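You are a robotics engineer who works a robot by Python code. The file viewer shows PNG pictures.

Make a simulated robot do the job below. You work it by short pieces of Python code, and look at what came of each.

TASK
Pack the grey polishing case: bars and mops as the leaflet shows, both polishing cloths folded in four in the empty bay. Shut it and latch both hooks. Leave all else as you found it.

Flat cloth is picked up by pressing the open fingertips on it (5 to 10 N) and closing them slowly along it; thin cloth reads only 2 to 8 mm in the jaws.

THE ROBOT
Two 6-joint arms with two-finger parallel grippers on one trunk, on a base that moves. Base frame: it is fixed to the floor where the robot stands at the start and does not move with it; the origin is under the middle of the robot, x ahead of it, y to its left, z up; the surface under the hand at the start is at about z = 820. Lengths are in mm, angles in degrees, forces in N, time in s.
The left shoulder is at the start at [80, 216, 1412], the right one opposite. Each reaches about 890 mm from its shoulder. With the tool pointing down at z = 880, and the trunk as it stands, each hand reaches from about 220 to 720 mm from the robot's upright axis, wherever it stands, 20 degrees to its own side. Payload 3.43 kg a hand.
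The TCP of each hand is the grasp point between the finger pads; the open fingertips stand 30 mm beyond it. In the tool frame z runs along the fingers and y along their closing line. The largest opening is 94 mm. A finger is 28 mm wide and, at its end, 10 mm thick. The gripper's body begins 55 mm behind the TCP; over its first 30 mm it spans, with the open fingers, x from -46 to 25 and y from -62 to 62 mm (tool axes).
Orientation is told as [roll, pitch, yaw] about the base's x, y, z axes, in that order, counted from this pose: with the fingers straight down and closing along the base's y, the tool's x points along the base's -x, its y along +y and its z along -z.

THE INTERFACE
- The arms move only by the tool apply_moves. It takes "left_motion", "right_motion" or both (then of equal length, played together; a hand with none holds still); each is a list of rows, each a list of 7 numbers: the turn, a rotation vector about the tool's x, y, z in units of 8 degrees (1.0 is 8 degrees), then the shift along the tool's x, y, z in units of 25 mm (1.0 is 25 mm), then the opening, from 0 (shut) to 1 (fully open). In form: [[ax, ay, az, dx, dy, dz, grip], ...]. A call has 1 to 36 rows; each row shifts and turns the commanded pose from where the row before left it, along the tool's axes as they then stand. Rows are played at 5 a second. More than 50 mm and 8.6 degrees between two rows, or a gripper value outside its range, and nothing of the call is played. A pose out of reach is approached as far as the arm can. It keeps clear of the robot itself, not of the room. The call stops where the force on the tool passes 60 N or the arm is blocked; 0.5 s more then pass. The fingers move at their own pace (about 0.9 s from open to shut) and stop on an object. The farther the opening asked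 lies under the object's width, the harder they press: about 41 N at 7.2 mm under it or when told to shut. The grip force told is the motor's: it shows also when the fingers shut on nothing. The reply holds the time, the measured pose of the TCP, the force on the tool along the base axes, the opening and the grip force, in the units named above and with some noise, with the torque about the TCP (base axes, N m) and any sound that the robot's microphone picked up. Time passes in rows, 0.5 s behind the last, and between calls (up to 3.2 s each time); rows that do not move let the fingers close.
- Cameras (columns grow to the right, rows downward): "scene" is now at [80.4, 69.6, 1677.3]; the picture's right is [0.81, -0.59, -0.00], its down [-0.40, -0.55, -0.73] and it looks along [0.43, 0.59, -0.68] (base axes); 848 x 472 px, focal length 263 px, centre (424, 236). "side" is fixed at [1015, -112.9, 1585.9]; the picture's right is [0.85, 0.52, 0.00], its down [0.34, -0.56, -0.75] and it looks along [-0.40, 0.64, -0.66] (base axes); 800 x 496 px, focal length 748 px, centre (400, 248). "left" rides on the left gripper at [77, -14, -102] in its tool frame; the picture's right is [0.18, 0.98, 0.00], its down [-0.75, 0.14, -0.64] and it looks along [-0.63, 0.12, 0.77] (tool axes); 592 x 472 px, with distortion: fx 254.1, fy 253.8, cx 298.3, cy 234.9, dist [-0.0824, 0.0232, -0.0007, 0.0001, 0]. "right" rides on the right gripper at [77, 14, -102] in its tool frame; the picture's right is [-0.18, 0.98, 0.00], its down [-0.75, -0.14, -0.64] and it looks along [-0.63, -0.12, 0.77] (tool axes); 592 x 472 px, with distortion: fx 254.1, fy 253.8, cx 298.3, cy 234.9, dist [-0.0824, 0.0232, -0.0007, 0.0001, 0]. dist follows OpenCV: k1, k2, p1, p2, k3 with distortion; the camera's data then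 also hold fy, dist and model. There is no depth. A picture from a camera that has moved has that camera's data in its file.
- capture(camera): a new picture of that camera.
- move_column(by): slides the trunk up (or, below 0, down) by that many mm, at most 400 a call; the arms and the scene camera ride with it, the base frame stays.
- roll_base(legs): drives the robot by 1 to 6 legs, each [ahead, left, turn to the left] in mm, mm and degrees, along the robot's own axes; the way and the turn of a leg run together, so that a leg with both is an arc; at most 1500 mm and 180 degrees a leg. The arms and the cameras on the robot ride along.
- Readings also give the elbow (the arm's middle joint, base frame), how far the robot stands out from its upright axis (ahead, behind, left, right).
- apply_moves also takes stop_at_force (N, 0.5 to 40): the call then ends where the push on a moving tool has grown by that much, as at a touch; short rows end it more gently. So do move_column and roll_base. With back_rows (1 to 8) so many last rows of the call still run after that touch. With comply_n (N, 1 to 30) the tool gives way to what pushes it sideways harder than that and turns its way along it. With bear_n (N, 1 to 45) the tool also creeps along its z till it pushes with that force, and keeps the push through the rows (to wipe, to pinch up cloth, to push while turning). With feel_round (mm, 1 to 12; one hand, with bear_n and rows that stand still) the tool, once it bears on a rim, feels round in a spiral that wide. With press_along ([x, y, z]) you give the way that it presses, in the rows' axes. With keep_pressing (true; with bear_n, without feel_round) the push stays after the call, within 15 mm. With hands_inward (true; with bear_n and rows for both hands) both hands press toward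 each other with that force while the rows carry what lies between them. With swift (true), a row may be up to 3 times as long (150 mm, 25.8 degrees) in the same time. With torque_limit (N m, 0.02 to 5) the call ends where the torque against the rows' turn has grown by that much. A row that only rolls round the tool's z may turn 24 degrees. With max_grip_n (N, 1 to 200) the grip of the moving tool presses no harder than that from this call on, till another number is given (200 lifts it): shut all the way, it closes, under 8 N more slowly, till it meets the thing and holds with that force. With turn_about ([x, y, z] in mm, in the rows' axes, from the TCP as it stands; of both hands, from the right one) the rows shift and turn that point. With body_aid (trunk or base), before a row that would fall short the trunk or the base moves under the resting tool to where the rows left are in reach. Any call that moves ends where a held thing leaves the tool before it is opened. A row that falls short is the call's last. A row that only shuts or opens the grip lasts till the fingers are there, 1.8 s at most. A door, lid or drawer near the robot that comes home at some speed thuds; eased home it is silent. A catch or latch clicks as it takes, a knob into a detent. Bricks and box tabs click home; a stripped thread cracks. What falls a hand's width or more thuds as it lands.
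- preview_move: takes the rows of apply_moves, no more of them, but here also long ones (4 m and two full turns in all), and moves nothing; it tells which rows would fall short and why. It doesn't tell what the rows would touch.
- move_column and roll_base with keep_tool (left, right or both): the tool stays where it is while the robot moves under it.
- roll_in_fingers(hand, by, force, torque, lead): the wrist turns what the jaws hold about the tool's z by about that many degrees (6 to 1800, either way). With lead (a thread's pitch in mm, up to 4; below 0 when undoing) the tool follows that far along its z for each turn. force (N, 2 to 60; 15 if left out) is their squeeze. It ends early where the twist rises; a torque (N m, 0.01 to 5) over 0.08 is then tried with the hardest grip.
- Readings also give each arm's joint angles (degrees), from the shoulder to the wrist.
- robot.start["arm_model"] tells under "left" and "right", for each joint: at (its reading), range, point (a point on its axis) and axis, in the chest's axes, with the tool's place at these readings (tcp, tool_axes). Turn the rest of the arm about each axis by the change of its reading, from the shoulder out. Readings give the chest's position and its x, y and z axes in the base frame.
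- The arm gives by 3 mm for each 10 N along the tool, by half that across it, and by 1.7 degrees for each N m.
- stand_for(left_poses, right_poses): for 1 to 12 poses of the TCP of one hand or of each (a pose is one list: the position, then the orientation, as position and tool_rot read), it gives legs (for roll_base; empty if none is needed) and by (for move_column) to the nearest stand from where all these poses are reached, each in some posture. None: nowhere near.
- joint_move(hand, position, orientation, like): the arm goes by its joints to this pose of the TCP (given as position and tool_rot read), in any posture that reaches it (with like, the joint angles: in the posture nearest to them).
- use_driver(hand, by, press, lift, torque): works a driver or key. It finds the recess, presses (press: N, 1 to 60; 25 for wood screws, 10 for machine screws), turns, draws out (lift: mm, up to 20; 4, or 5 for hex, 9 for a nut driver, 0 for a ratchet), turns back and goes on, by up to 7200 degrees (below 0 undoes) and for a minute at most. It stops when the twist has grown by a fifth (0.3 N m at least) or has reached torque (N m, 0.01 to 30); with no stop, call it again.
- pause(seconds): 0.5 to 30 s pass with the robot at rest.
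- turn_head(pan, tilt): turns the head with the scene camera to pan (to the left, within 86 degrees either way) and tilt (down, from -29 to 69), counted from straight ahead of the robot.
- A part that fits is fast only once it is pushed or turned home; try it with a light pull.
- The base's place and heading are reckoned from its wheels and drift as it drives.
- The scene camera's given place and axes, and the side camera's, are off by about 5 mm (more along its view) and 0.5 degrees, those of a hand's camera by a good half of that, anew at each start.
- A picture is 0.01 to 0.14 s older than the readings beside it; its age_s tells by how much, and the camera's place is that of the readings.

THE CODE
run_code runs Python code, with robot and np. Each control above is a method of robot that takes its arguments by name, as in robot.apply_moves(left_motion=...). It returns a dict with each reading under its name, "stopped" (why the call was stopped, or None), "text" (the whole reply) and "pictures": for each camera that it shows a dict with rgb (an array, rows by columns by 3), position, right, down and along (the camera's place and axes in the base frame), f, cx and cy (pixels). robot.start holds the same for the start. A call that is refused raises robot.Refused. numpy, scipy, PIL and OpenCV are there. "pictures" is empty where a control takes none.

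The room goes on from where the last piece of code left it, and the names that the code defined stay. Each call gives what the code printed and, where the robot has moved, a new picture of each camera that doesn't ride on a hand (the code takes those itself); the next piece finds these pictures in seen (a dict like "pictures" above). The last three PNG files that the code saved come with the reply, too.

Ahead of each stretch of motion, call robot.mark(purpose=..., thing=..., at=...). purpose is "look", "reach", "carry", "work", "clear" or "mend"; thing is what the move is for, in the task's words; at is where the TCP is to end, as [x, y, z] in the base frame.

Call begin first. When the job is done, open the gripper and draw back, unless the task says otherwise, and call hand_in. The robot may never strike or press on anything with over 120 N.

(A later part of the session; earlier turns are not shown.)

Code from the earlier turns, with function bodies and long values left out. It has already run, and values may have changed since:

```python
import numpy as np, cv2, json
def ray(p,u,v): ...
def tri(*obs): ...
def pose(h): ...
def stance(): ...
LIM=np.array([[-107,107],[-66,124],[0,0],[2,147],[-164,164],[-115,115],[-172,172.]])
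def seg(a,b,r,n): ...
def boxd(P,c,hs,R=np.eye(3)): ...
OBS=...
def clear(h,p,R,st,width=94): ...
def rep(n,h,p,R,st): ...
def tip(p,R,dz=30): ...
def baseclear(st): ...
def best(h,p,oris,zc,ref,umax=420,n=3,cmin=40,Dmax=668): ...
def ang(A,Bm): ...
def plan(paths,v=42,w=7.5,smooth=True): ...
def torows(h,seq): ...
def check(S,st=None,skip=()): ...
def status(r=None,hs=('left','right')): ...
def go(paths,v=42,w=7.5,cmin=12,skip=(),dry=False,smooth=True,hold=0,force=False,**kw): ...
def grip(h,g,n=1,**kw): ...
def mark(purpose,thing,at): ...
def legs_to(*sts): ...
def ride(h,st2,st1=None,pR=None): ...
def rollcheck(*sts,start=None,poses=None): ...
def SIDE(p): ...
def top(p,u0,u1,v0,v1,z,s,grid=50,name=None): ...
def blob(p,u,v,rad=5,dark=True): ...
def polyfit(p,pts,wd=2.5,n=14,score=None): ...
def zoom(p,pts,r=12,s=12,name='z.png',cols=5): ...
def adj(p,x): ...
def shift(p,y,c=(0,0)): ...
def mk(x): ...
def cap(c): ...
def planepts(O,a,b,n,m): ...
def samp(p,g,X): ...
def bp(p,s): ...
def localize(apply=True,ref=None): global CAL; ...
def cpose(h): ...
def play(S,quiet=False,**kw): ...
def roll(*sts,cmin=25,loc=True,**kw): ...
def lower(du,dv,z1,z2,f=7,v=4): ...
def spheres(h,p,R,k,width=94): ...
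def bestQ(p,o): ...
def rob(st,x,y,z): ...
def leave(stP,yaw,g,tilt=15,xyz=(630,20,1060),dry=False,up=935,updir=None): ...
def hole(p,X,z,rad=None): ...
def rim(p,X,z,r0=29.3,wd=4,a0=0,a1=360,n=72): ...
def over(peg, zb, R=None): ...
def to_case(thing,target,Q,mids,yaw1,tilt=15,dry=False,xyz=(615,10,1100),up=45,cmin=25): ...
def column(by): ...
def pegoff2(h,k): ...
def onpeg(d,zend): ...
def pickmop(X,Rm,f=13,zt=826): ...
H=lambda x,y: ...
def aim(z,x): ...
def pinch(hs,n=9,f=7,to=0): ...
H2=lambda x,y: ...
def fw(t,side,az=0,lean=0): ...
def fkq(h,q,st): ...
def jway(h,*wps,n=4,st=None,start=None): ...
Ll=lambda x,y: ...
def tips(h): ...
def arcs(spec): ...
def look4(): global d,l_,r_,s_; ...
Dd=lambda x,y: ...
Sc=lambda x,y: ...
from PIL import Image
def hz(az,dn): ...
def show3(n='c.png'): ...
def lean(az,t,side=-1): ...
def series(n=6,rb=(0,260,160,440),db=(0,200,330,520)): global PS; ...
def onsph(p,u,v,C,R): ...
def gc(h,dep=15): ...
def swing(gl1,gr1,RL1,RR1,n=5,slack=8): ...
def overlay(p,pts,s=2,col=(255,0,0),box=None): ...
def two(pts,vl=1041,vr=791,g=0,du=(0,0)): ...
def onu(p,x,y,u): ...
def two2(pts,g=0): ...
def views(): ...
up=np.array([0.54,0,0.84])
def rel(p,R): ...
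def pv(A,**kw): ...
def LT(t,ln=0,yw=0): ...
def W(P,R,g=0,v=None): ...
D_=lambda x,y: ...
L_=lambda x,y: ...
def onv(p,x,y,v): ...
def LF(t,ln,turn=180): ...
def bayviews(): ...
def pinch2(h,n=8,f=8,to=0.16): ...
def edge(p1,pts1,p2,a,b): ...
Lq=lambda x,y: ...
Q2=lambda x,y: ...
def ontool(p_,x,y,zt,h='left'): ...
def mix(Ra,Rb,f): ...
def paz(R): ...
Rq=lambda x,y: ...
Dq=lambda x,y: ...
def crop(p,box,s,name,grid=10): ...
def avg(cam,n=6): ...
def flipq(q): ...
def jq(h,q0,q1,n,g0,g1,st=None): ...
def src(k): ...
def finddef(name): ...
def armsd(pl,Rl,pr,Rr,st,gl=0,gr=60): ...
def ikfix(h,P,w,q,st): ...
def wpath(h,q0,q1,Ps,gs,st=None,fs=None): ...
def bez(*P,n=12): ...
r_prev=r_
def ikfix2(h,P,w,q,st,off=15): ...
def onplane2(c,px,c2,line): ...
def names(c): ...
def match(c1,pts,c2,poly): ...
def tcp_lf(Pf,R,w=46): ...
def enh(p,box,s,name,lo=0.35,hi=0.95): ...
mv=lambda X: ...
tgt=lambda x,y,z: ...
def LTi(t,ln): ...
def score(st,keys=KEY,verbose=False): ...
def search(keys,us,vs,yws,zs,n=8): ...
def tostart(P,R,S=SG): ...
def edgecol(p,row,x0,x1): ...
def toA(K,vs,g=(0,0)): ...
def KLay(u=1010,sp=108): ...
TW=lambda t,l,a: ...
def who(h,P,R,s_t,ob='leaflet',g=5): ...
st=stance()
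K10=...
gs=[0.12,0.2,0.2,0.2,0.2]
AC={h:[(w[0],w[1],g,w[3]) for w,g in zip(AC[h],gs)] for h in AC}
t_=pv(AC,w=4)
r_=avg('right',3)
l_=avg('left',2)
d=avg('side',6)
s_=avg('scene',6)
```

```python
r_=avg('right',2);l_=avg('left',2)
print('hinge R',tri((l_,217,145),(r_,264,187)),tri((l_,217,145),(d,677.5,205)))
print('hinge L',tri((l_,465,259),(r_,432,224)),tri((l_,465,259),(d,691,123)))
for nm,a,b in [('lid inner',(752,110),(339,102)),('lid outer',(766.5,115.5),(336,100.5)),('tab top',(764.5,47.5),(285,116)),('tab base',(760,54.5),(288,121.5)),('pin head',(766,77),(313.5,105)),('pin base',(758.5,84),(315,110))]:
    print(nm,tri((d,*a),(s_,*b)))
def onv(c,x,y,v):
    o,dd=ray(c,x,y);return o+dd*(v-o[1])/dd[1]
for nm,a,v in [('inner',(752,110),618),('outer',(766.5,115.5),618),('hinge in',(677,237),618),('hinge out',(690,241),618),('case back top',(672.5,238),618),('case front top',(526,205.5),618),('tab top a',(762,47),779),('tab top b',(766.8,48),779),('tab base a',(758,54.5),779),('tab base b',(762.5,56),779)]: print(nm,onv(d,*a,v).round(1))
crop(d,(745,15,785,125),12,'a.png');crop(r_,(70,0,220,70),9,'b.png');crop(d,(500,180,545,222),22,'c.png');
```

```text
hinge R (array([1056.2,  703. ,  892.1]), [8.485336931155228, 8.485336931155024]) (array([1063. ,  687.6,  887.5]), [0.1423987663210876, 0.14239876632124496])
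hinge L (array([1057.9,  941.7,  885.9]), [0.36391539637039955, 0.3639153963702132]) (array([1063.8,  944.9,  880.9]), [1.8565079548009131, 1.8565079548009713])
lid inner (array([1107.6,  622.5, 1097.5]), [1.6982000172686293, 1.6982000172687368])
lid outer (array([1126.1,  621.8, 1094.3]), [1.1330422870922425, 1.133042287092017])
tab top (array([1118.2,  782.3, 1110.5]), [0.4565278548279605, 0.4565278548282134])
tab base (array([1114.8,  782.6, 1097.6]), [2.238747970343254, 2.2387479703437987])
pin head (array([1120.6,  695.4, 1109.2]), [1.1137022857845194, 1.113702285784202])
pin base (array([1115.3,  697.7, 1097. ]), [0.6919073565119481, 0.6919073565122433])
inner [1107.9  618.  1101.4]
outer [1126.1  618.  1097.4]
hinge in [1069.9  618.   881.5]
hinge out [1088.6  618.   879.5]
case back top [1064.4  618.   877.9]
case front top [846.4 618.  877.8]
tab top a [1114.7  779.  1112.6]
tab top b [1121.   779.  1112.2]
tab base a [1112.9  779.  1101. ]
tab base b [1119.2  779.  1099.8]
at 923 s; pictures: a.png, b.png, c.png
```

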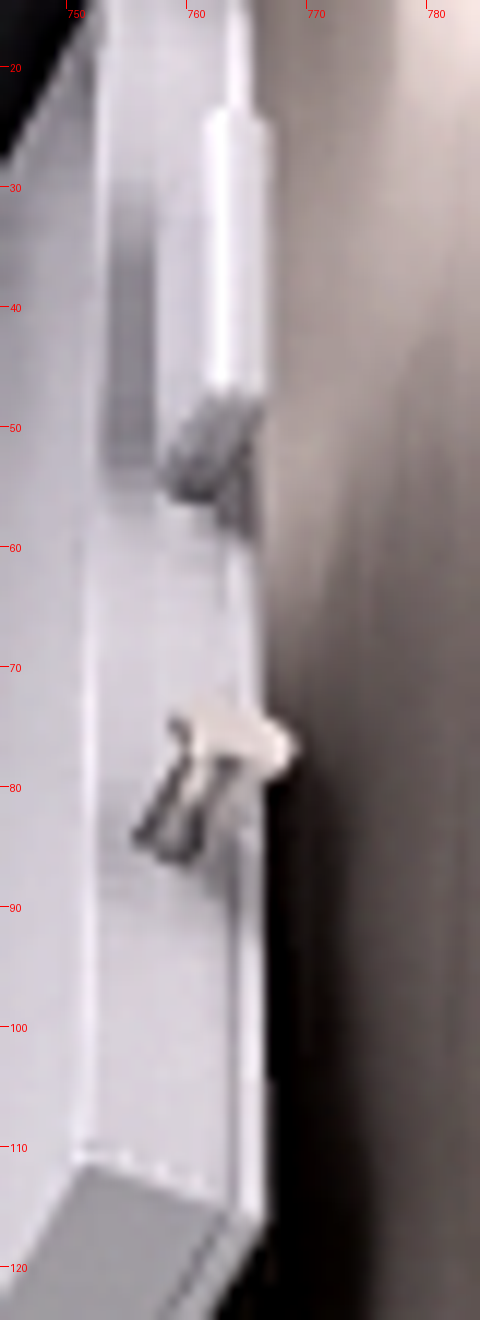

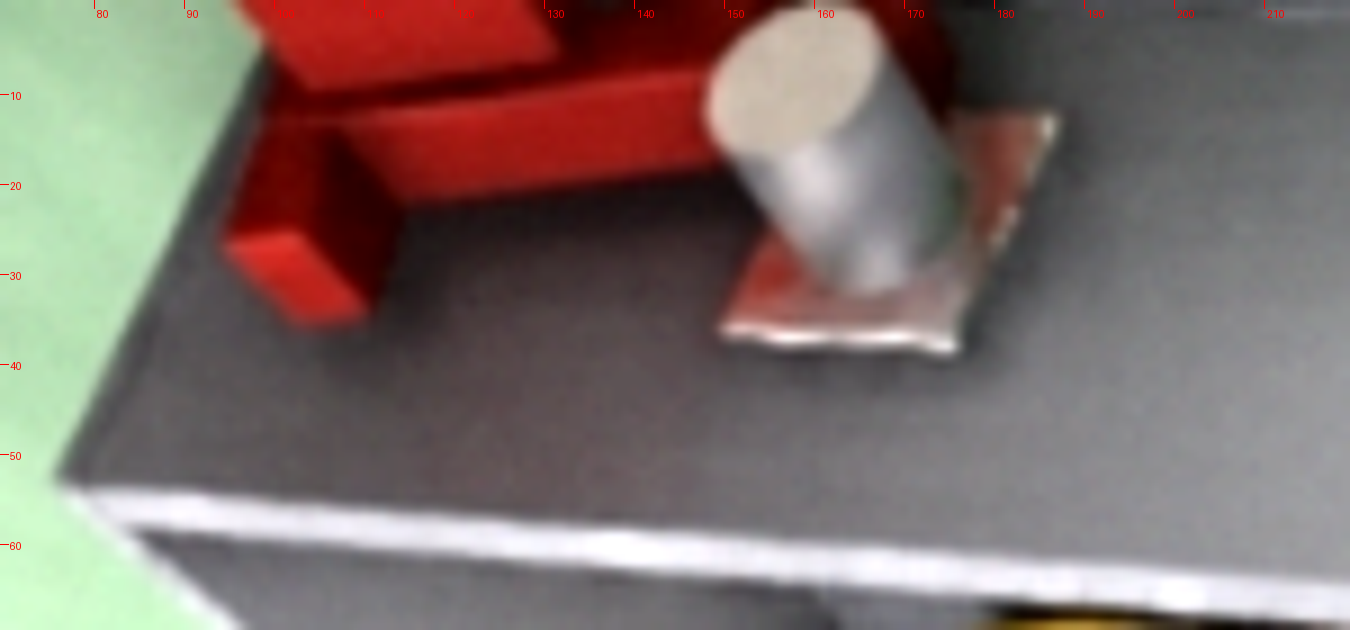

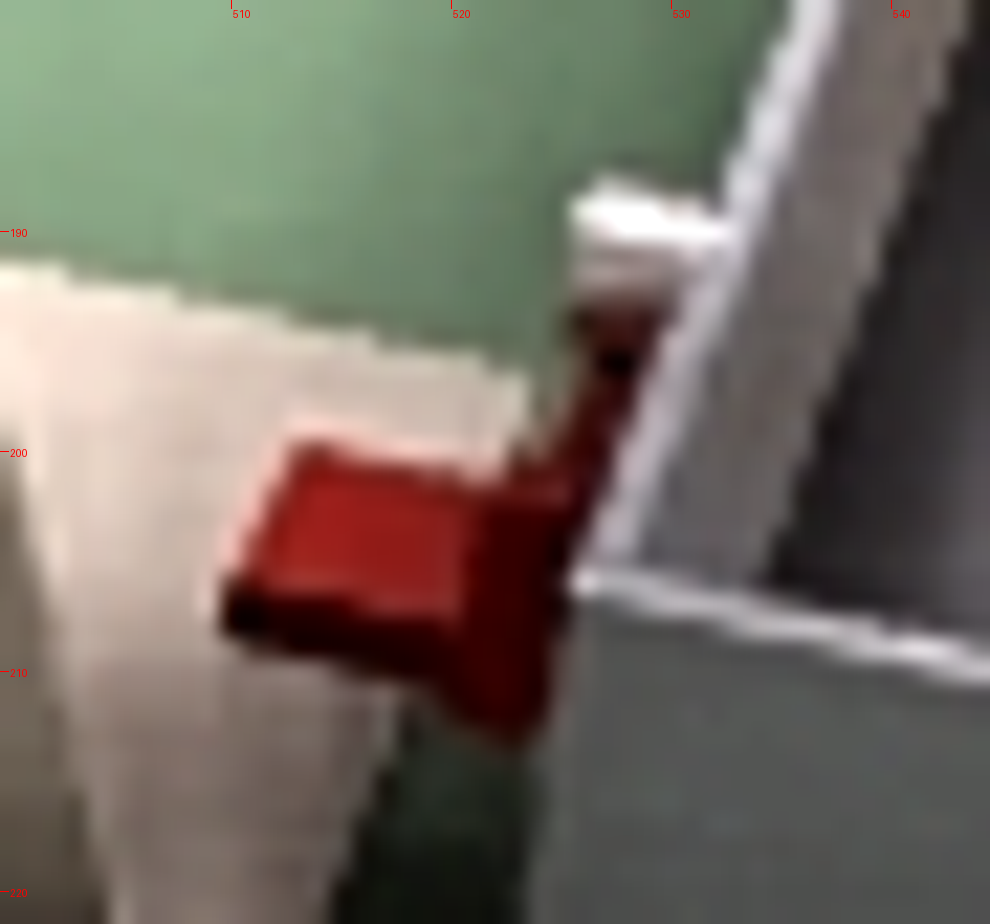

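```python
HG=np.array([1069.,878.])
def lidpt(a,r=229.5,n=8.7,v=818.):
    a=np.radians(a);return np.array([HG[0]-r*np.cos(a)+n*np.sin(a),v,HG[1]+r*np.sin(a)+n*np.cos(a)])
def lidt(a): return float(np.interp(a,[0,20,78,100],[80,65,13,13]))
def score1(h,keys,s_t,skip=('lid',),verbose=False,g=16):
    m=1e9
    for P,R in keys:
        k=clear(h,tip(np.array(P,float),R),R,s_t,g)
        if k is None: return -999
        mm=np.minimum(k['q']-LIM[:,0],LIM[:,1]-k['q']);mm[2]=99
        cc={n:c for n,c in k['c'].items() if n not in skip}
        m=min(m,mm.min()*2,672-k['D'],min(cc.values())+25,abs(k['q'][5])*2)
        if verbose: print(np.round(P),k['q'].round(),round(k['D']),{n:round(c) for n,c in cc.items() if c<45})
    return m
SK=('lid','cfront','cdiv','cright','table')
LR=[(lidpt(100)+[0,0,35],fw(13,1))]+[(lidpt(a),fw(lidt(a),1)) for a in (100,78,60,40,20,0)]
HR=[((818,662,833),fw(47,1,-40)),((818,682,885),fw(47,1,-40))]
HL=[((818,975,833),fw(52,-1,0)),((818,955,885),fw(52,-1,0))]
res=[]
for u in (300,315,330,345):
  for v in (880,920,960,1000,1040):
    for yw in (-15,-8,0,8,15):
      bc=baseclear(np.array([u,v,yw,0.]))
      if bc<24: continue
      for z in (1290,1330,1370,1412):
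        s_t=np.array([u,v,yw,z],float)
        res.append((round(min(score1('right',LR+HR,s_t,SK),score1('left',HL,s_t,SK)),1),u,v,yw,z,round(bc)))
res.sort(reverse=True);print(res[:20])
s_t=np.array(res[0][1:5],float);score1('right',LR+HR,s_t,SK,True);score1('left',HL,s_t,SK,True)
```

```text
[(np.float64(8.3), 300, 960, 8, 1412, 69), (np.float64(8.1), 330, 960, 0, 1412, 37), (np.float64(7.5), 315, 880, 8, 1412, 66), (np.float64(7.5), 300, 1040, 8, 1412, 58), (np.float64(7.5), 300, 1000, 8, 1412, 64), (np.float64(7.4), 330, 1000, 0, 1412, 37), (np.float64(5.2), 315, 920, 8, 1412, 60), (np.float64(4.0), 300, 880, 15, 1412, 85), (np.float64(3.8), 315, 960, 8, 1412, 55), (np.float64(3.8), 300, 920, 8, 1412, 75), (np.float64(3.1), 330, 880, 8, 1412, 51), (np.float64(3.1), 315, 1040, 8, 1412, 44), (np.float64(3.1), 315, 1000, 8, 1412, 49), (np.float64(2.5), 330, 920, 0, 1412, 37), (np.float64(2.1), 300, 920, 15, 1412, 75), (np.float64(1.0), 330, 920, 8, 1412, 45), (np.float64(1.0), 315, 1040, 0, 1370, 52), (np.float64(0.9), 300, 960, 15, 1412, 64), (np.float64(0.7), 300, 1040, 15, 1412, 44), (np.float64(-0.2), 315, 880, 15, 1412, 71)]
[1117.  818. 1138.] [  3.  66.   0.  43.  -1. -96.  95.] 660 {'wall': 8}
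[1117.  818. 1103.] [  3.  64.   0.  41.  -1. -92.  95.] 663 {'wall': 8}
[1030.  818. 1104.] [   2.   46.    0.   78.   -1. -111.   95.] 577 {}
[ 962.  818. 1081.] [   0.   25.    0.  108.   -4. -104.   96.] 460 {}
[ 899.  818. 1032.] [ -3.   0.   0. 123.  -8. -77.  99.] 391 {}
[856. 818. 965.] [ -6. -18.   0. 116. -23. -36. 115.] 424 {}
[840. 818. 887.] [  -9.  -19.    0.   92. -112.  -18. -154.] 527 {}
[818 662 833] [  5. -12.   0.  98. -38. -55. 146.] 503 {'leaflet': -1, 'leafsup': 18}
[818 682 885] [  1. -12.   0. 108. -36. -65. 144.] 461 {'leaflet': -12, 'leafsup': 38}
[818 975 833] [-44.   1.   0.  83. -41. -46. 146.] 560 {}
[818 955 885] [-47.   1.   0.  91. -38. -54. 141.] 529 {}
at 923 s; pictures: none, as the robot has not moved
```

```python
s_t=np.array([335,960,0,1370.])
for t in (40,47,55,62):
  for az in (-40,-48,-55,-62):
    o=[]
    for P in ((818,660,833),(818,682,885)):
        R=fw(t,1,az);k=clear('right',tip(np.array(P,float),R),R,s_t,2)
        o.append((round(k['c']['leaflet']),round(k['c']['cfront']),round(k['c']['table']),k['q'][4:].round().tolist()))
    print(t,az,o,who('right',(818,682,885),fw(t,1,az),s_t,g=2)[0],who('right',(818,682,885),fw(t,1,az),s_t,'cfront',g=2)[0])
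```

```text
40 -40 [(-7, 11, 5, [-28.0, -68.0, 136.0]), (-16, 19, 57, [-29.0, -79.0, 135.0])] (-16, [-30.0, 48.0, -118.0]) (19, [6.0, 8.0, 22.0])
40 -48 [(7, 10, 5, [-32.0, -74.0, 146.0]), (-14, 18, 57, [-33.0, -84.0, 144.0])] (-14, [-30.0, 48.0, -118.0]) (18, [6.0, 8.0, 22.0])
40 -55 [(14, 10, 5, [-35.0, -79.0, 153.0]), (-7, 18, 57, [-36.0, -89.0, 151.0])] (-7, [-30.0, 48.0, -118.0]) (18, [6.0, 8.0, 22.0])
40 -62 [(19, 10, 5, [-38.0, -84.0, 160.0]), (1, 17, 57, [-38.0, -93.0, 157.0])] (1, [-30.0, 48.0, -118.0]) (17, [6.0, -8.0, 22.0])
47 -40 [(-1, 12, 4, [-36.0, -62.0, 144.0]), (-12, 19, 56, [-36.0, -73.0, 141.0])] (-12, [-30.0, 48.0, -118.0]) (19, [6.0, 8.0, 22.0])
47 -48 [(6, 11, 4, [-41.0, -69.0, 153.0]), (-3, 19, 56, [-41.0, -79.0, 150.0])] (-3, [-30.0, 48.0, -118.0]) (19, [6.0, 8.0, 22.0])
47 -55 [(11, 11, 4, [-43.0, -75.0, 160.0]), (3, 18, 56, [-43.0, -85.0, 156.0])] (3, [-30.0, 48.0, -95.0]) (18, [6.0, -8.0, 22.0])
47 -62 [(17, 10, 4, [-45.0, -81.0, 166.0]), (9, 17, 56, [-46.0, -90.0, 162.0])] (9, [-30.0, 48.0, -95.0]) (17, [6.0, -8.0, 22.0])
55 -40 [(-4, 13, 2, [-48.0, -57.0, 154.0]), (-10, 20, 54, [-46.0, -66.0, 150.0])] (-10, [-30.0, 48.0, -95.0]) (20, [6.0, 8.0, 22.0])
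55 -48 [(2, 12, 2, [-51.0, -66.0, 162.0]), (0, 19, 54, [-50.0, -75.0, 157.0])] (0, [-30.0, 48.0, -95.0]) (19, [6.0, -8.0, 22.0])
55 -55 [(12, 12, 2, [-53.0, -73.0, 168.0]), (9, 18, 54, [-52.0, -82.0, 163.0])] (9, [-30.0, 48.0, -95.0]) (18, [6.0, -8.0, 22.0])
55 -62 [(23, 11, 2, [-54.0, -80.0, 173.0]), (19, 16, 54, [-54.0, -88.0, 167.0])] (19, [-30.0, 48.0, -95.0]) (16, [6.0, -8.0, 22.0])
62 -40 [(-7, 14, 1, [-59.0, -53.0, 165.0]), (-5, 20, 53, [-56.0, -63.0, 159.0])] (-5, [-30.0, 48.0, -95.0]) (20, [6.0, -8.0, 22.0])
62 -48 [(6, 13, 1, [-61.0, -64.0, 171.0]), (7, 19, 53, [-59.0, -72.0, 165.0])] (7, [-30.0, 48.0, -95.0]) (19, [6.0, -8.0, 22.0])
62 -55 [(19, 12, 1, [-62.0, -72.0, 176.0]), (16, 17, 53, [-60.0, -80.0, 169.0])] (16, [-30.0, 48.0, -71.0]) (17, [6.0, -8.0, 22.0])
62 -62 [(32, 9, 1, [-62.0, -79.0, 179.0]), (23, 16, 53, [-62.0, -87.0, 173.0])] (23, [-30.0, 48.0, -71.0]) (16, [6.0, -8.0, 22.0])
at 923 s; pictures: none, as the robot has not moved
```

```python
def spheres(h,p,R,k,width=94):
    sg=-1 if h=='left' else 1
    f=(k['W']-k['E2'])/np.linalg.norm(k['W']-k['E2']);e=k['E2']+45*f
    arm=np.r_[seg(k['S'],k['E'],52,10),seg(k['E'],e,44,4),seg(e,k['W'],41,14),seg(k['W'],k['W']+70*R[:,2],38,4)]
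    t=[[x,y,z,16] for x in(-9,10) for y in(-41,-20,0,20,41) for z in(-69,-90,-112)]
    t+=[[-30,y,z,17] for y in(-36,-12,8) for z in(-72,-95)]
    t+=[[77,sg*14,-102,22],[88,sg*14,-116,20],[50,sg*10,-135,16]]
    t+=[[x,s*(width/2+7),z,9] for s in(-1,1) for z in(-45,-25,-5,10,22) for x in(-6,6)]
    t=np.array(t,float);t[:,:3]=t[:,:3]@R.T+p
    return np.r_[arm,t]
OPN=26.
def lidt(a): return float(np.interp(a,[0,20,40,60,82,100],[68,61,49,33,17,17]))
def lidpose(a,v=818.,rr=229.5,side=1,H=None):
    """a: angle of the lid; far finger on the tab above 84, near finger under it below 78"""
    t=lidt(a);R=fw(t,side);e=np.array([np.cos(np.radians(t)),0,np.sin(np.radians(t))]);dl=np.radians(a+t-90)
    far=lidpt(a,rr+1,12.5,v)-e*OPN/2;near=lidpt(a,rr,5.5+10*min(np.tan(dl),0),v)+e*OPN/2
    w=float(np.interp(a,[66,84],[0,1]));return far*w+near*(1-w),R
LR=[(lidpose(100)[0]+[-4,0,35],fw(17,1))]+[lidpose(a) for a in (100,84,72,60,40,20,0)]
HR=[((818,660,833),fw(47,1,-48)),((818,682,885),fw(47,1,-48))]
HL=[((818,975,833),fw(48,-1,0)),((818,955,885),fw(48,-1,0))]
res=[]
for u in (300,315,330,345):
  for v in (920,960,1000,1040):
    for yw in (-15,-8,0,8):
      bc=baseclear(np.array([u,v,yw,0.]))
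      if bc<24: continue
      for z in (1330,1370,1412):
        s_t=np.array([u,v,yw,z],float)
        res.append((round(float(min(score1('right',LR+HR,s_t,SK,g=26),score1('left',HL,s_t,SK))),1),u,v,yw,z,round(bc)))
res.sort(reverse=True);print(res[:20])
s_t=np.array(res[0][1:5],float);score1('right',LR+HR,s_t,SK,True);score1('left',HL,s_t,SK,True)
```

```text
[(20.4, 315, 1040, 0, 1412, 52), (19.6, 315, 1000, 0, 1412, 52), (18.4, 300, 920, 8, 1412, 75), (17.1, 330, 960, 0, 1412, 37), (16.9, 300, 960, 8, 1412, 69), (16.3, 330, 920, 0, 1412, 37), (16.3, 315, 960, 0, 1412, 52), (16.2, 300, 1040, 8, 1412, 58), (16.2, 300, 1000, 8, 1412, 64), (16.1, 330, 1000, 0, 1412, 37), (15.9, 330, 1040, 0, 1412, 37), (13.9, 315, 920, 8, 1412, 60), (12.5, 315, 960, 8, 1412, 55), (12.5, 315, 920, 0, 1370, 52), (11.8, 315, 1040, 8, 1412, 44), (11.8, 315, 1000, 8, 1412, 49), (11.1, 315, 960, 0, 1370, 52), (10.6, 315, 920, 0, 1412, 52), (10.2, 315, 1000, 0, 1370, 52), (10.0, 315, 1040, 0, 1370, 52)]
[1105.  818. 1134.] [  1.  61.   0.  52.   0. -96.  89.] 644 {'wall': 34}
[1109.  818. 1099.] [  1.  60.   0.  48.   0. -91.  89.] 652 {'wall': 30}
[1045.  818. 1105.] [   1.   47.    0.   74.    0. -105.   89.] 587 {}
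[1009.  818. 1101.] [   1.   37.    0.   92.    0. -105.   89.] 527 {}
[ 970.  818. 1087.] [  1.  25.   0. 107.   0. -99.  89.] 465 {}
[ 905.  818. 1039.] [  1.   2.   0. 122.   1. -74.  89.] 398 {}
[861. 818. 972.] [  1. -15.   0. 117.   2. -42.  88.] 418 {}
[844. 818. 892.] [  2. -18.   0. 101.   6. -15.  84.] 491 {}
[818 660 833] [  7.  -7.   0.  93. -37. -54. 144.] 521 {'leaflet': 15, 'leafsup': 16}
[818 682 885] [  3.  -8.   0. 104. -35. -64. 142.] 479 {'leaflet': 8, 'leafsup': 38}
[818 975 833] [-48.   4.   0.  81. -42. -57. 153.] 564 {}
[818 955 885] [-50.   5.   0.  89. -39. -65. 148.] 538 {}
at 923 s; pictures: none, as the robot has not moved
```

```python
st=stance();SL=np.array([322,1025,0,1402.]);s_up=np.r_[st[:3],1402.]
TLw=np.array([735,1030,925.]);RLw=fw(45,-1,-20);TRw=np.array([935,815,1180.]);RRw=fw(28,1)
for f in np.linspace(0,1,6):
    s_t=s_up+(SL-s_up)*f
    print(round(baseclear(s_t)),end=' ');score(s_t,[(TLw,RLw,TRw,RRw)],verbose=True)
# way from the raised poses
pl,Rl=cpose('left');pr,Rr=cpose('right');n=14
PLs=bez(tips('left')+up*150,(1000,960,1120),(830,1060,1060),TLw,n=n);PRs=bez(tips('right')+up*150,(880,800,1150),TRw,n=n)
KW=[(PLs[i],mix(Rl,RLw,((i+1)/n)**1.3),PRs[i],mix(Rr,RRw,((i+1)/n)**1.3)) for i in range(n)]
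print(score(s_up,KW,verbose=True))
```

```text
30 199 [ -0. -35.   0. 133. -13. -55. 109.] 342 {} [-35.  58.   0.  66.   0. -96.  90.] 610 {}
33 173 [-11. -32.   0. 131. -16. -57. 113.] 350 {} [ -29.   52.    0.   79.   -0. -103.   91.] 573 {}
41 153 [-20. -28.   0. 130. -18. -60. 115.] 359 {} [ -22.   47.    0.   90.   -1. -109.   91.] 535 {}
47 138 [-28. -25.   0. 128. -18. -61. 115.] 369 {} [ -16.   43.    0.   99.   -1. -114.   91.] 497 {}
48 126 [-35. -22.   0. 126. -17. -62. 114.] 379 {} [  -8.   39.    0.  108.   -1. -119.   91.] 460 {}
45 118 [-41. -19.   0. 123. -17. -63. 113.] 390 {} [  -1.   35.    0.  116.   -0. -123.   90.] 423 {}
52 [ 14.  52.   0.  61.  22. -93.  30.] 625 {'wall': 58, 'lid': 15} [-41.  43.   0.  71. -21. -76.  -1.] 598 {}
51 [ 16.  45.   0.  75.  22. -98.  34.] 586 {'lid': 40} [-41.  43.   0.  73. -21. -79.   3.] 591 {}
41 [  18.   39.    0.   86.   23. -102.   38.] 547 {} [-41.  43.   0.  75. -20. -82.   8.] 586 {}
43 [  19.   33.    0.   97.   23. -105.   41.] 508 {} [-40.  44.   0.  76. -19. -85.  13.] 582 {}
57 [  21.   27.    0.  106.   23. -106.   45.] 469 {} [-40.  45.   0.  77. -18. -88.  19.] 580 {}
71 [  22.   20.    0.  114.   23. -106.   49.] 432 {} [-40.  46.   0.  77. -17. -91.  25.] 580 {}
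69 [  23.   14.    0.  122.   22. -104.   52.] 398 {} [-39.  48.   0.  76. -16. -93.  32.] 581 {}
84 [  24.    7.    0.  128.   20. -102.   55.] 367 {} [-39.  49.   0.  76. -14. -95.  39.] 583 {}
113 [ 24.  -1.   0. 133.  19. -97.  59.] 342 {} [-38.  51.   0.  75. -12. -96.  47.] 586 {}
143 [ 23.  -9.   0. 136.  16. -90.  62.] 324 {} [-38.  52.   0.  74. -10. -97.  55.] 589 {}
163 [ 21. -17.   0. 138.  13. -82.  67.] 313 {} [-37.  54.   0.  72.  -7. -98.  63.] 594 {}
177 [ 17. -25.   0. 138.   8. -72.  75.] 313 {} [-36.  55.   0.  70.  -5. -98.  72.] 599 {}
188 [ 10. -31.   0. 137.  -0. -62.  88.] 323 {} [-36.  56.   0.  68.  -2. -97.  81.] 604 {}
199 [ -0. -35.   0. 133. -13. -55. 109.] 342 {} [-35.  58.   0.  66.   0. -96.  90.] 610 {}
17.038763391639634
at 923 s; pictures: none, as the robot has not moved
```

```python
TRw=np.array([975,815,1168.]);RRw=fw(46,1)
for f in (0,.5,1): score(s_up+(SL-s_up)*f,[(TLw,RLw,TRw,RRw)],verbose=True)
mark('reach','lid of the grey polishing case',tip(*lidpose(100)))
column(150)
st=stance();pl,Rl=cpose('left');pr,Rr=cpose('right');n=14
PLs=bez(tips('left'),(1000,960,1120),(830,1060,1060),TLw,n=n);PRs=bez(tips('right'),(880,800,1150),TRw,n=n)
AC={'left':[W(PLs[i],mix(Rl,RLw,((i+1)/n)**1.3),0.2*(1-(i+1)/n)) for i in range(n)],'right':[W(PRs[i],mix(Rr,RRw,((i+1)/n)**1.3),0.2+0.08*(i+1)/n) for i in range(n)]}
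go(AC,dry=True,v=34,w=8);t_=pv(AC,v=34,w=8);print(t_);assert 'every row' in t_
go(AC,v=34,w=8)
show3()
```

```text
177 [ -0. -35.   0. 133. -13. -55. 109.] 342 {} [-35.  50.   0.  72.   0. -76.  90.] 595 {}
133 [-25. -27.   0. 129. -18. -60. 115.] 364 {} [-19.  37.   0.  98.  -1. -89.  91.] 502 {}
105 [-41. -19.   0. 123. -17. -63. 113.] 390 {} [ -1.  26.   0. 119.  -1. -99.  90.] 410 {}
left [1011.4  825.2 1133. ] [-26.9  -7.1   3.7] w 18.5 g 0.1 F [-0.9 -0.1  2.7]
right [ 846.4  814.7 1115. ] [-27.9 -35.6  17.2] w 18.5 g 0.0 F [ 0.5 -0.5 -0.3]
t 925.0 stopped None stance [ 273.8 1038.3  -35.  1399. ]
  > stops so far: 1
check {'left': {'rows': 17, 'clear': (78, 'lid', 0), 'D': 578, 'bad': []}, 'right': {'rows': 17, 'clear': (103, 'leaflet', 0), 'D': 595, 'bad': []}, 'arms': 48}
every row is in reach
left [ 713.4 1035.9  946.4] [-45.3   0.1  70.3] w 0.0 g 31.5 F [-0.6  0.4  1.1]
right [ 952.8  815.5 1189.6] [ 46.    0.3 -90.1] w 27.4 g 0.0 F [-2.4 -2.1  0.2]
t 928.8 stopped None stance [ 273.3 1038.4  -35.  1399.1]
  > left joints allow a turn about the tool's z of: [280.0, -60.0]
  > right joints allow a turn about the tool's z of: [80.0, -260.0]
  > stops so far: 1
at 929 s; pictures: scene, side, c.png
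```

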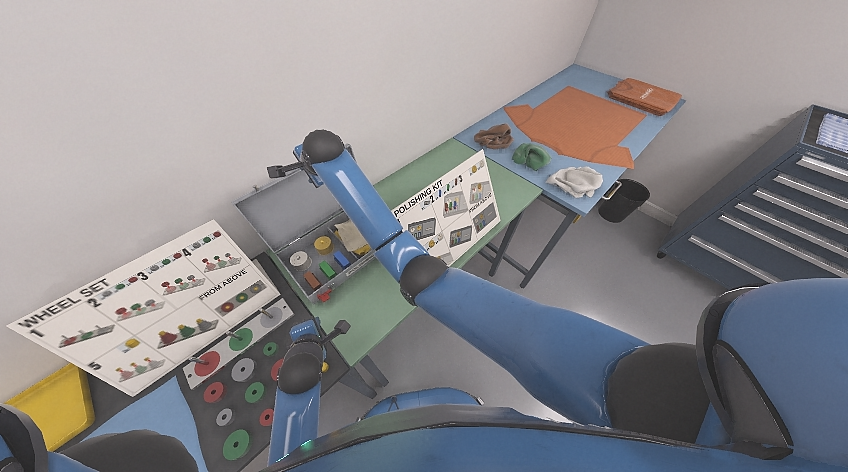

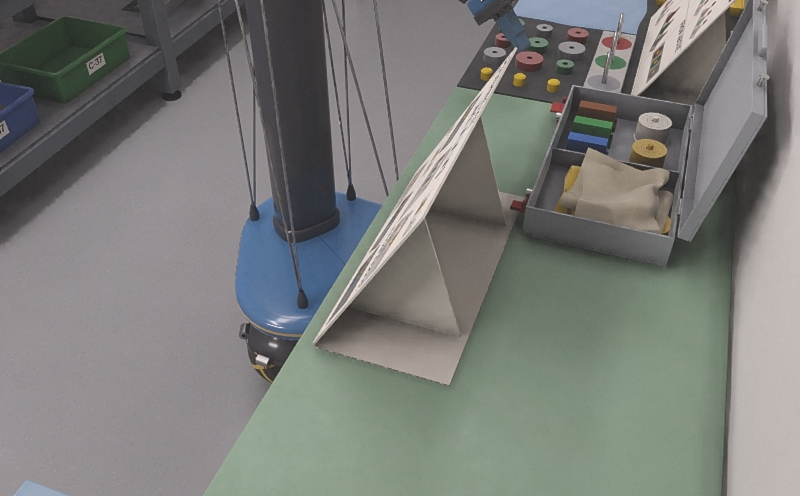

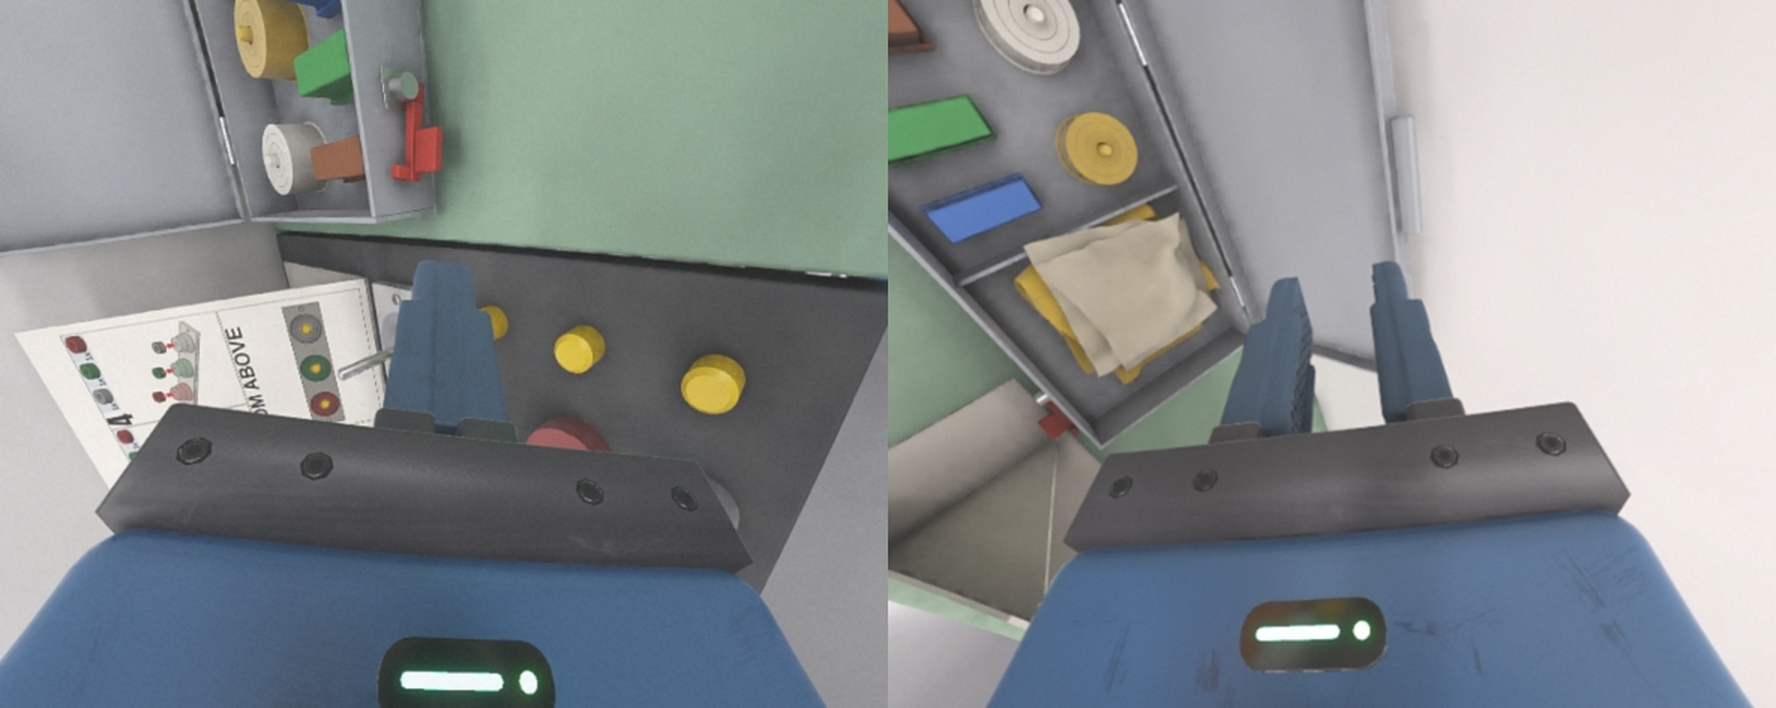

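```python
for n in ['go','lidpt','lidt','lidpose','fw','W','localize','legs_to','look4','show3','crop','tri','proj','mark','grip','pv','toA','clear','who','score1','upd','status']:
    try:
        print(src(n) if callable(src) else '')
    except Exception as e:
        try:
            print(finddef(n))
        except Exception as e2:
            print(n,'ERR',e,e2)
print(stance(), tips('left'), tips('right'))
```

```text
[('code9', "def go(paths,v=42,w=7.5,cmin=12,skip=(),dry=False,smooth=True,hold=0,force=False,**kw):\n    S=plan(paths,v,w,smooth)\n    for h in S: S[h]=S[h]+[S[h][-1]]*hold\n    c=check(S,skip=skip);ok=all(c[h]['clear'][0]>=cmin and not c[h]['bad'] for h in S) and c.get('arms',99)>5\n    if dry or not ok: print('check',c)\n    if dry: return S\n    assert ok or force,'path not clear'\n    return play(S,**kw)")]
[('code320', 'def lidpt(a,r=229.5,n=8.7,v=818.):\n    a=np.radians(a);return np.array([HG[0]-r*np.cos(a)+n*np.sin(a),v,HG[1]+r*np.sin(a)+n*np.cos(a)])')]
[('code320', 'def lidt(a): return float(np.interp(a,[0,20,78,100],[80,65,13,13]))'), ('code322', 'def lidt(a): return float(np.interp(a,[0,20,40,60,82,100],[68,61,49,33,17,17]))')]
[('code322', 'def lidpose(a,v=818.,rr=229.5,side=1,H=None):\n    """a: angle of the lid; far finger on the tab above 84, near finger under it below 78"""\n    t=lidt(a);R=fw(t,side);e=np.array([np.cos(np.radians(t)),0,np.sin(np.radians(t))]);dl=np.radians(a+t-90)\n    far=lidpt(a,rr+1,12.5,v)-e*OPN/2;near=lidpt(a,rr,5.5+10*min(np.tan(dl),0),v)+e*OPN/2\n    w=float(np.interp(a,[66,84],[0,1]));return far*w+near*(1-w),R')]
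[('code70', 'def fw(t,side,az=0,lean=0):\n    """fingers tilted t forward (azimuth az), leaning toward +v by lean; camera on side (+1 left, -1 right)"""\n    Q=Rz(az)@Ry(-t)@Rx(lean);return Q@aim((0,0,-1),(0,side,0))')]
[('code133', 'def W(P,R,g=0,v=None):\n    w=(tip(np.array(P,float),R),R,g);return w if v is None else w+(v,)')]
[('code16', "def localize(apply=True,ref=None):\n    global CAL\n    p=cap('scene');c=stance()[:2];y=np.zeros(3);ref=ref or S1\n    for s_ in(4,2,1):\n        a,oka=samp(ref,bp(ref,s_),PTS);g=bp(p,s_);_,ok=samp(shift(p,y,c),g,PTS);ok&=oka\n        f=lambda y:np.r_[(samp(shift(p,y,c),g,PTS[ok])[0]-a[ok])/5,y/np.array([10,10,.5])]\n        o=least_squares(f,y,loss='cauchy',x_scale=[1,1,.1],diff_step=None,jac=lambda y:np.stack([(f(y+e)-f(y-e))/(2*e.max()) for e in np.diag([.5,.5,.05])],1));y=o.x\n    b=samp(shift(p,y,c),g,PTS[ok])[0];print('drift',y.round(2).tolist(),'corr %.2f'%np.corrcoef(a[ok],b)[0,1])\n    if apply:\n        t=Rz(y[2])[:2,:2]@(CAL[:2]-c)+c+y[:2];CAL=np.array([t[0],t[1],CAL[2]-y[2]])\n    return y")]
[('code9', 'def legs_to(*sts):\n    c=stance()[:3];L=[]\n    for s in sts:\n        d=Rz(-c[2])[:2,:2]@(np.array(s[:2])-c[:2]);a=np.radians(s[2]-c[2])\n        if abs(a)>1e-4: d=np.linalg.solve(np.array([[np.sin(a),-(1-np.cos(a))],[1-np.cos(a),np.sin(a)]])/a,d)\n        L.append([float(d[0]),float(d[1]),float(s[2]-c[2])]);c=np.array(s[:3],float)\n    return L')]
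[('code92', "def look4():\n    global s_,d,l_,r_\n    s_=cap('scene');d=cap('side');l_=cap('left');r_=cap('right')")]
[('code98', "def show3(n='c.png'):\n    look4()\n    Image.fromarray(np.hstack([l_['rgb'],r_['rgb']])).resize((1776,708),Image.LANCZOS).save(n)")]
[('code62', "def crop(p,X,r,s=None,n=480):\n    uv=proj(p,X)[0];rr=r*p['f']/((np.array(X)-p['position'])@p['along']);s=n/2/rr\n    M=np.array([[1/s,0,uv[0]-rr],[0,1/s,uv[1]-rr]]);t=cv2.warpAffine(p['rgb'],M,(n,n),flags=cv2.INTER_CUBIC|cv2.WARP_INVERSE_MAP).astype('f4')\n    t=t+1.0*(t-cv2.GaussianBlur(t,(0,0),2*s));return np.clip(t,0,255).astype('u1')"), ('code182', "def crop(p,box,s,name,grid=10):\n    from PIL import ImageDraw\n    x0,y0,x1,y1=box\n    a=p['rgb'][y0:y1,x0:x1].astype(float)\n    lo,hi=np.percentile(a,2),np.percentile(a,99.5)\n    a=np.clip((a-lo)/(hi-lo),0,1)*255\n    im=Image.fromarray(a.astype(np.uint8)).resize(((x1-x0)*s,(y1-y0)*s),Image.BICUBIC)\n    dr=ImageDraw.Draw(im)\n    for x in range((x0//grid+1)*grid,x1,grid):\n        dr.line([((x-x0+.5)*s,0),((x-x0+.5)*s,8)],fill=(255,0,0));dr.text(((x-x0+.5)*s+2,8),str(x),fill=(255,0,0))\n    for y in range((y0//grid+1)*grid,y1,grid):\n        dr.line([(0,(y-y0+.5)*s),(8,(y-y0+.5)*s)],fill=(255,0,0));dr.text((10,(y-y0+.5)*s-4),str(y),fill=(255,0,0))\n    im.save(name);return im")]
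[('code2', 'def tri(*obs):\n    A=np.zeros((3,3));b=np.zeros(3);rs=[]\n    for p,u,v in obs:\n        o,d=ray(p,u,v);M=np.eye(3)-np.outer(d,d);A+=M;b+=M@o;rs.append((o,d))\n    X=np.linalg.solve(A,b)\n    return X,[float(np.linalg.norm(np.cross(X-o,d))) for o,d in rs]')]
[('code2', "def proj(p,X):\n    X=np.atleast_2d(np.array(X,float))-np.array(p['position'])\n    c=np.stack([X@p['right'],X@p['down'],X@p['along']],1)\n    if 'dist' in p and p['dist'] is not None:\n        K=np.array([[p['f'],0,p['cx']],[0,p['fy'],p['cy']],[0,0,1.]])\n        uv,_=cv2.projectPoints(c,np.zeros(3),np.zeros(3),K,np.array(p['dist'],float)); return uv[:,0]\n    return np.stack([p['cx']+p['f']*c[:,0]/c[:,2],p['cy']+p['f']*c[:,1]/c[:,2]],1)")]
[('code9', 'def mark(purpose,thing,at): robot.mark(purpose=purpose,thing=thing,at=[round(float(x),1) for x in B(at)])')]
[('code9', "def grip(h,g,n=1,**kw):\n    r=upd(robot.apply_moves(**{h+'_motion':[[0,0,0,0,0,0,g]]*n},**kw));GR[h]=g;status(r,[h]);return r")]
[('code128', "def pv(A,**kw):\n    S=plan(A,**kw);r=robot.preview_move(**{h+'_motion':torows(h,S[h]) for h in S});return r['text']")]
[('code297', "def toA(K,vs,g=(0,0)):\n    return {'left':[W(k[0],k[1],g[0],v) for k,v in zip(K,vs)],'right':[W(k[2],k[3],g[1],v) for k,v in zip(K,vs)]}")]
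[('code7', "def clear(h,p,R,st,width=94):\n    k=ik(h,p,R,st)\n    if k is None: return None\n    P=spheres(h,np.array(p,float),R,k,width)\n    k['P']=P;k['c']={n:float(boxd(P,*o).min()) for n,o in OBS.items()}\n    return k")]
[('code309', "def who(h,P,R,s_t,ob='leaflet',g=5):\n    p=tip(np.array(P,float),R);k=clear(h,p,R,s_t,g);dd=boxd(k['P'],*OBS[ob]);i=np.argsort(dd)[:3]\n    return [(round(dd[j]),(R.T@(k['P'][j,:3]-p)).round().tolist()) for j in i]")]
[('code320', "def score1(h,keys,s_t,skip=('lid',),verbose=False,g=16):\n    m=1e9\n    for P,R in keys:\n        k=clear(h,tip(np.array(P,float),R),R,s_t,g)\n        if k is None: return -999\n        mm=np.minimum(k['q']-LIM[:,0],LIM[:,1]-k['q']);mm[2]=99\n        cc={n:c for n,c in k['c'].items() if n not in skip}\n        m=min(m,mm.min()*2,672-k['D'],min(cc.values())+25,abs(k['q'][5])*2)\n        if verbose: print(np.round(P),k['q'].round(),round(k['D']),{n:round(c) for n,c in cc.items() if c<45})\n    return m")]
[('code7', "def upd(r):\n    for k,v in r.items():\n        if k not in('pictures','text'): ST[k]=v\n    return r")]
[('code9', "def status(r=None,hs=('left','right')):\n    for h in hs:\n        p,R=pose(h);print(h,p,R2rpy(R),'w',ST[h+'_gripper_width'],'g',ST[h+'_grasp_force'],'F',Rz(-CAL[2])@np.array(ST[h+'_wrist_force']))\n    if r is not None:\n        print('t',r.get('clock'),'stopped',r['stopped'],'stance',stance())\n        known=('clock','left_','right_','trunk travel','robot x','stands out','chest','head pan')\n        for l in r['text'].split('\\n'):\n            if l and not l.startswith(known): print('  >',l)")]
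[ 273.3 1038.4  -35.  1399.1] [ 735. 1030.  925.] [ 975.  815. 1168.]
at 929 s; pictures: none, as the robot has not moved
```

```python
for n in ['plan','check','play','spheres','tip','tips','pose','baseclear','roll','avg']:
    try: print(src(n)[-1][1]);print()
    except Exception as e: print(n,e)
print(OBS.keys()); print(HG,OPN)
show3()
Image.fromarray(d['rgb']).resize((1600,992),Image.LANCZOS).save('d.png')
Image.fromarray(s_['rgb']).resize((1696,944),Image.LANCZOS).save('s.png')
```

```text
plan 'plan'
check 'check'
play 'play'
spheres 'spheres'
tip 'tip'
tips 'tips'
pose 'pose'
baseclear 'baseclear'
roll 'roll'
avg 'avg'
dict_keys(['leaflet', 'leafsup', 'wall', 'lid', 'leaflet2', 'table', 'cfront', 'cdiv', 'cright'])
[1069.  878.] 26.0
at 929 s; pictures: c.png, d.png, s.png
```

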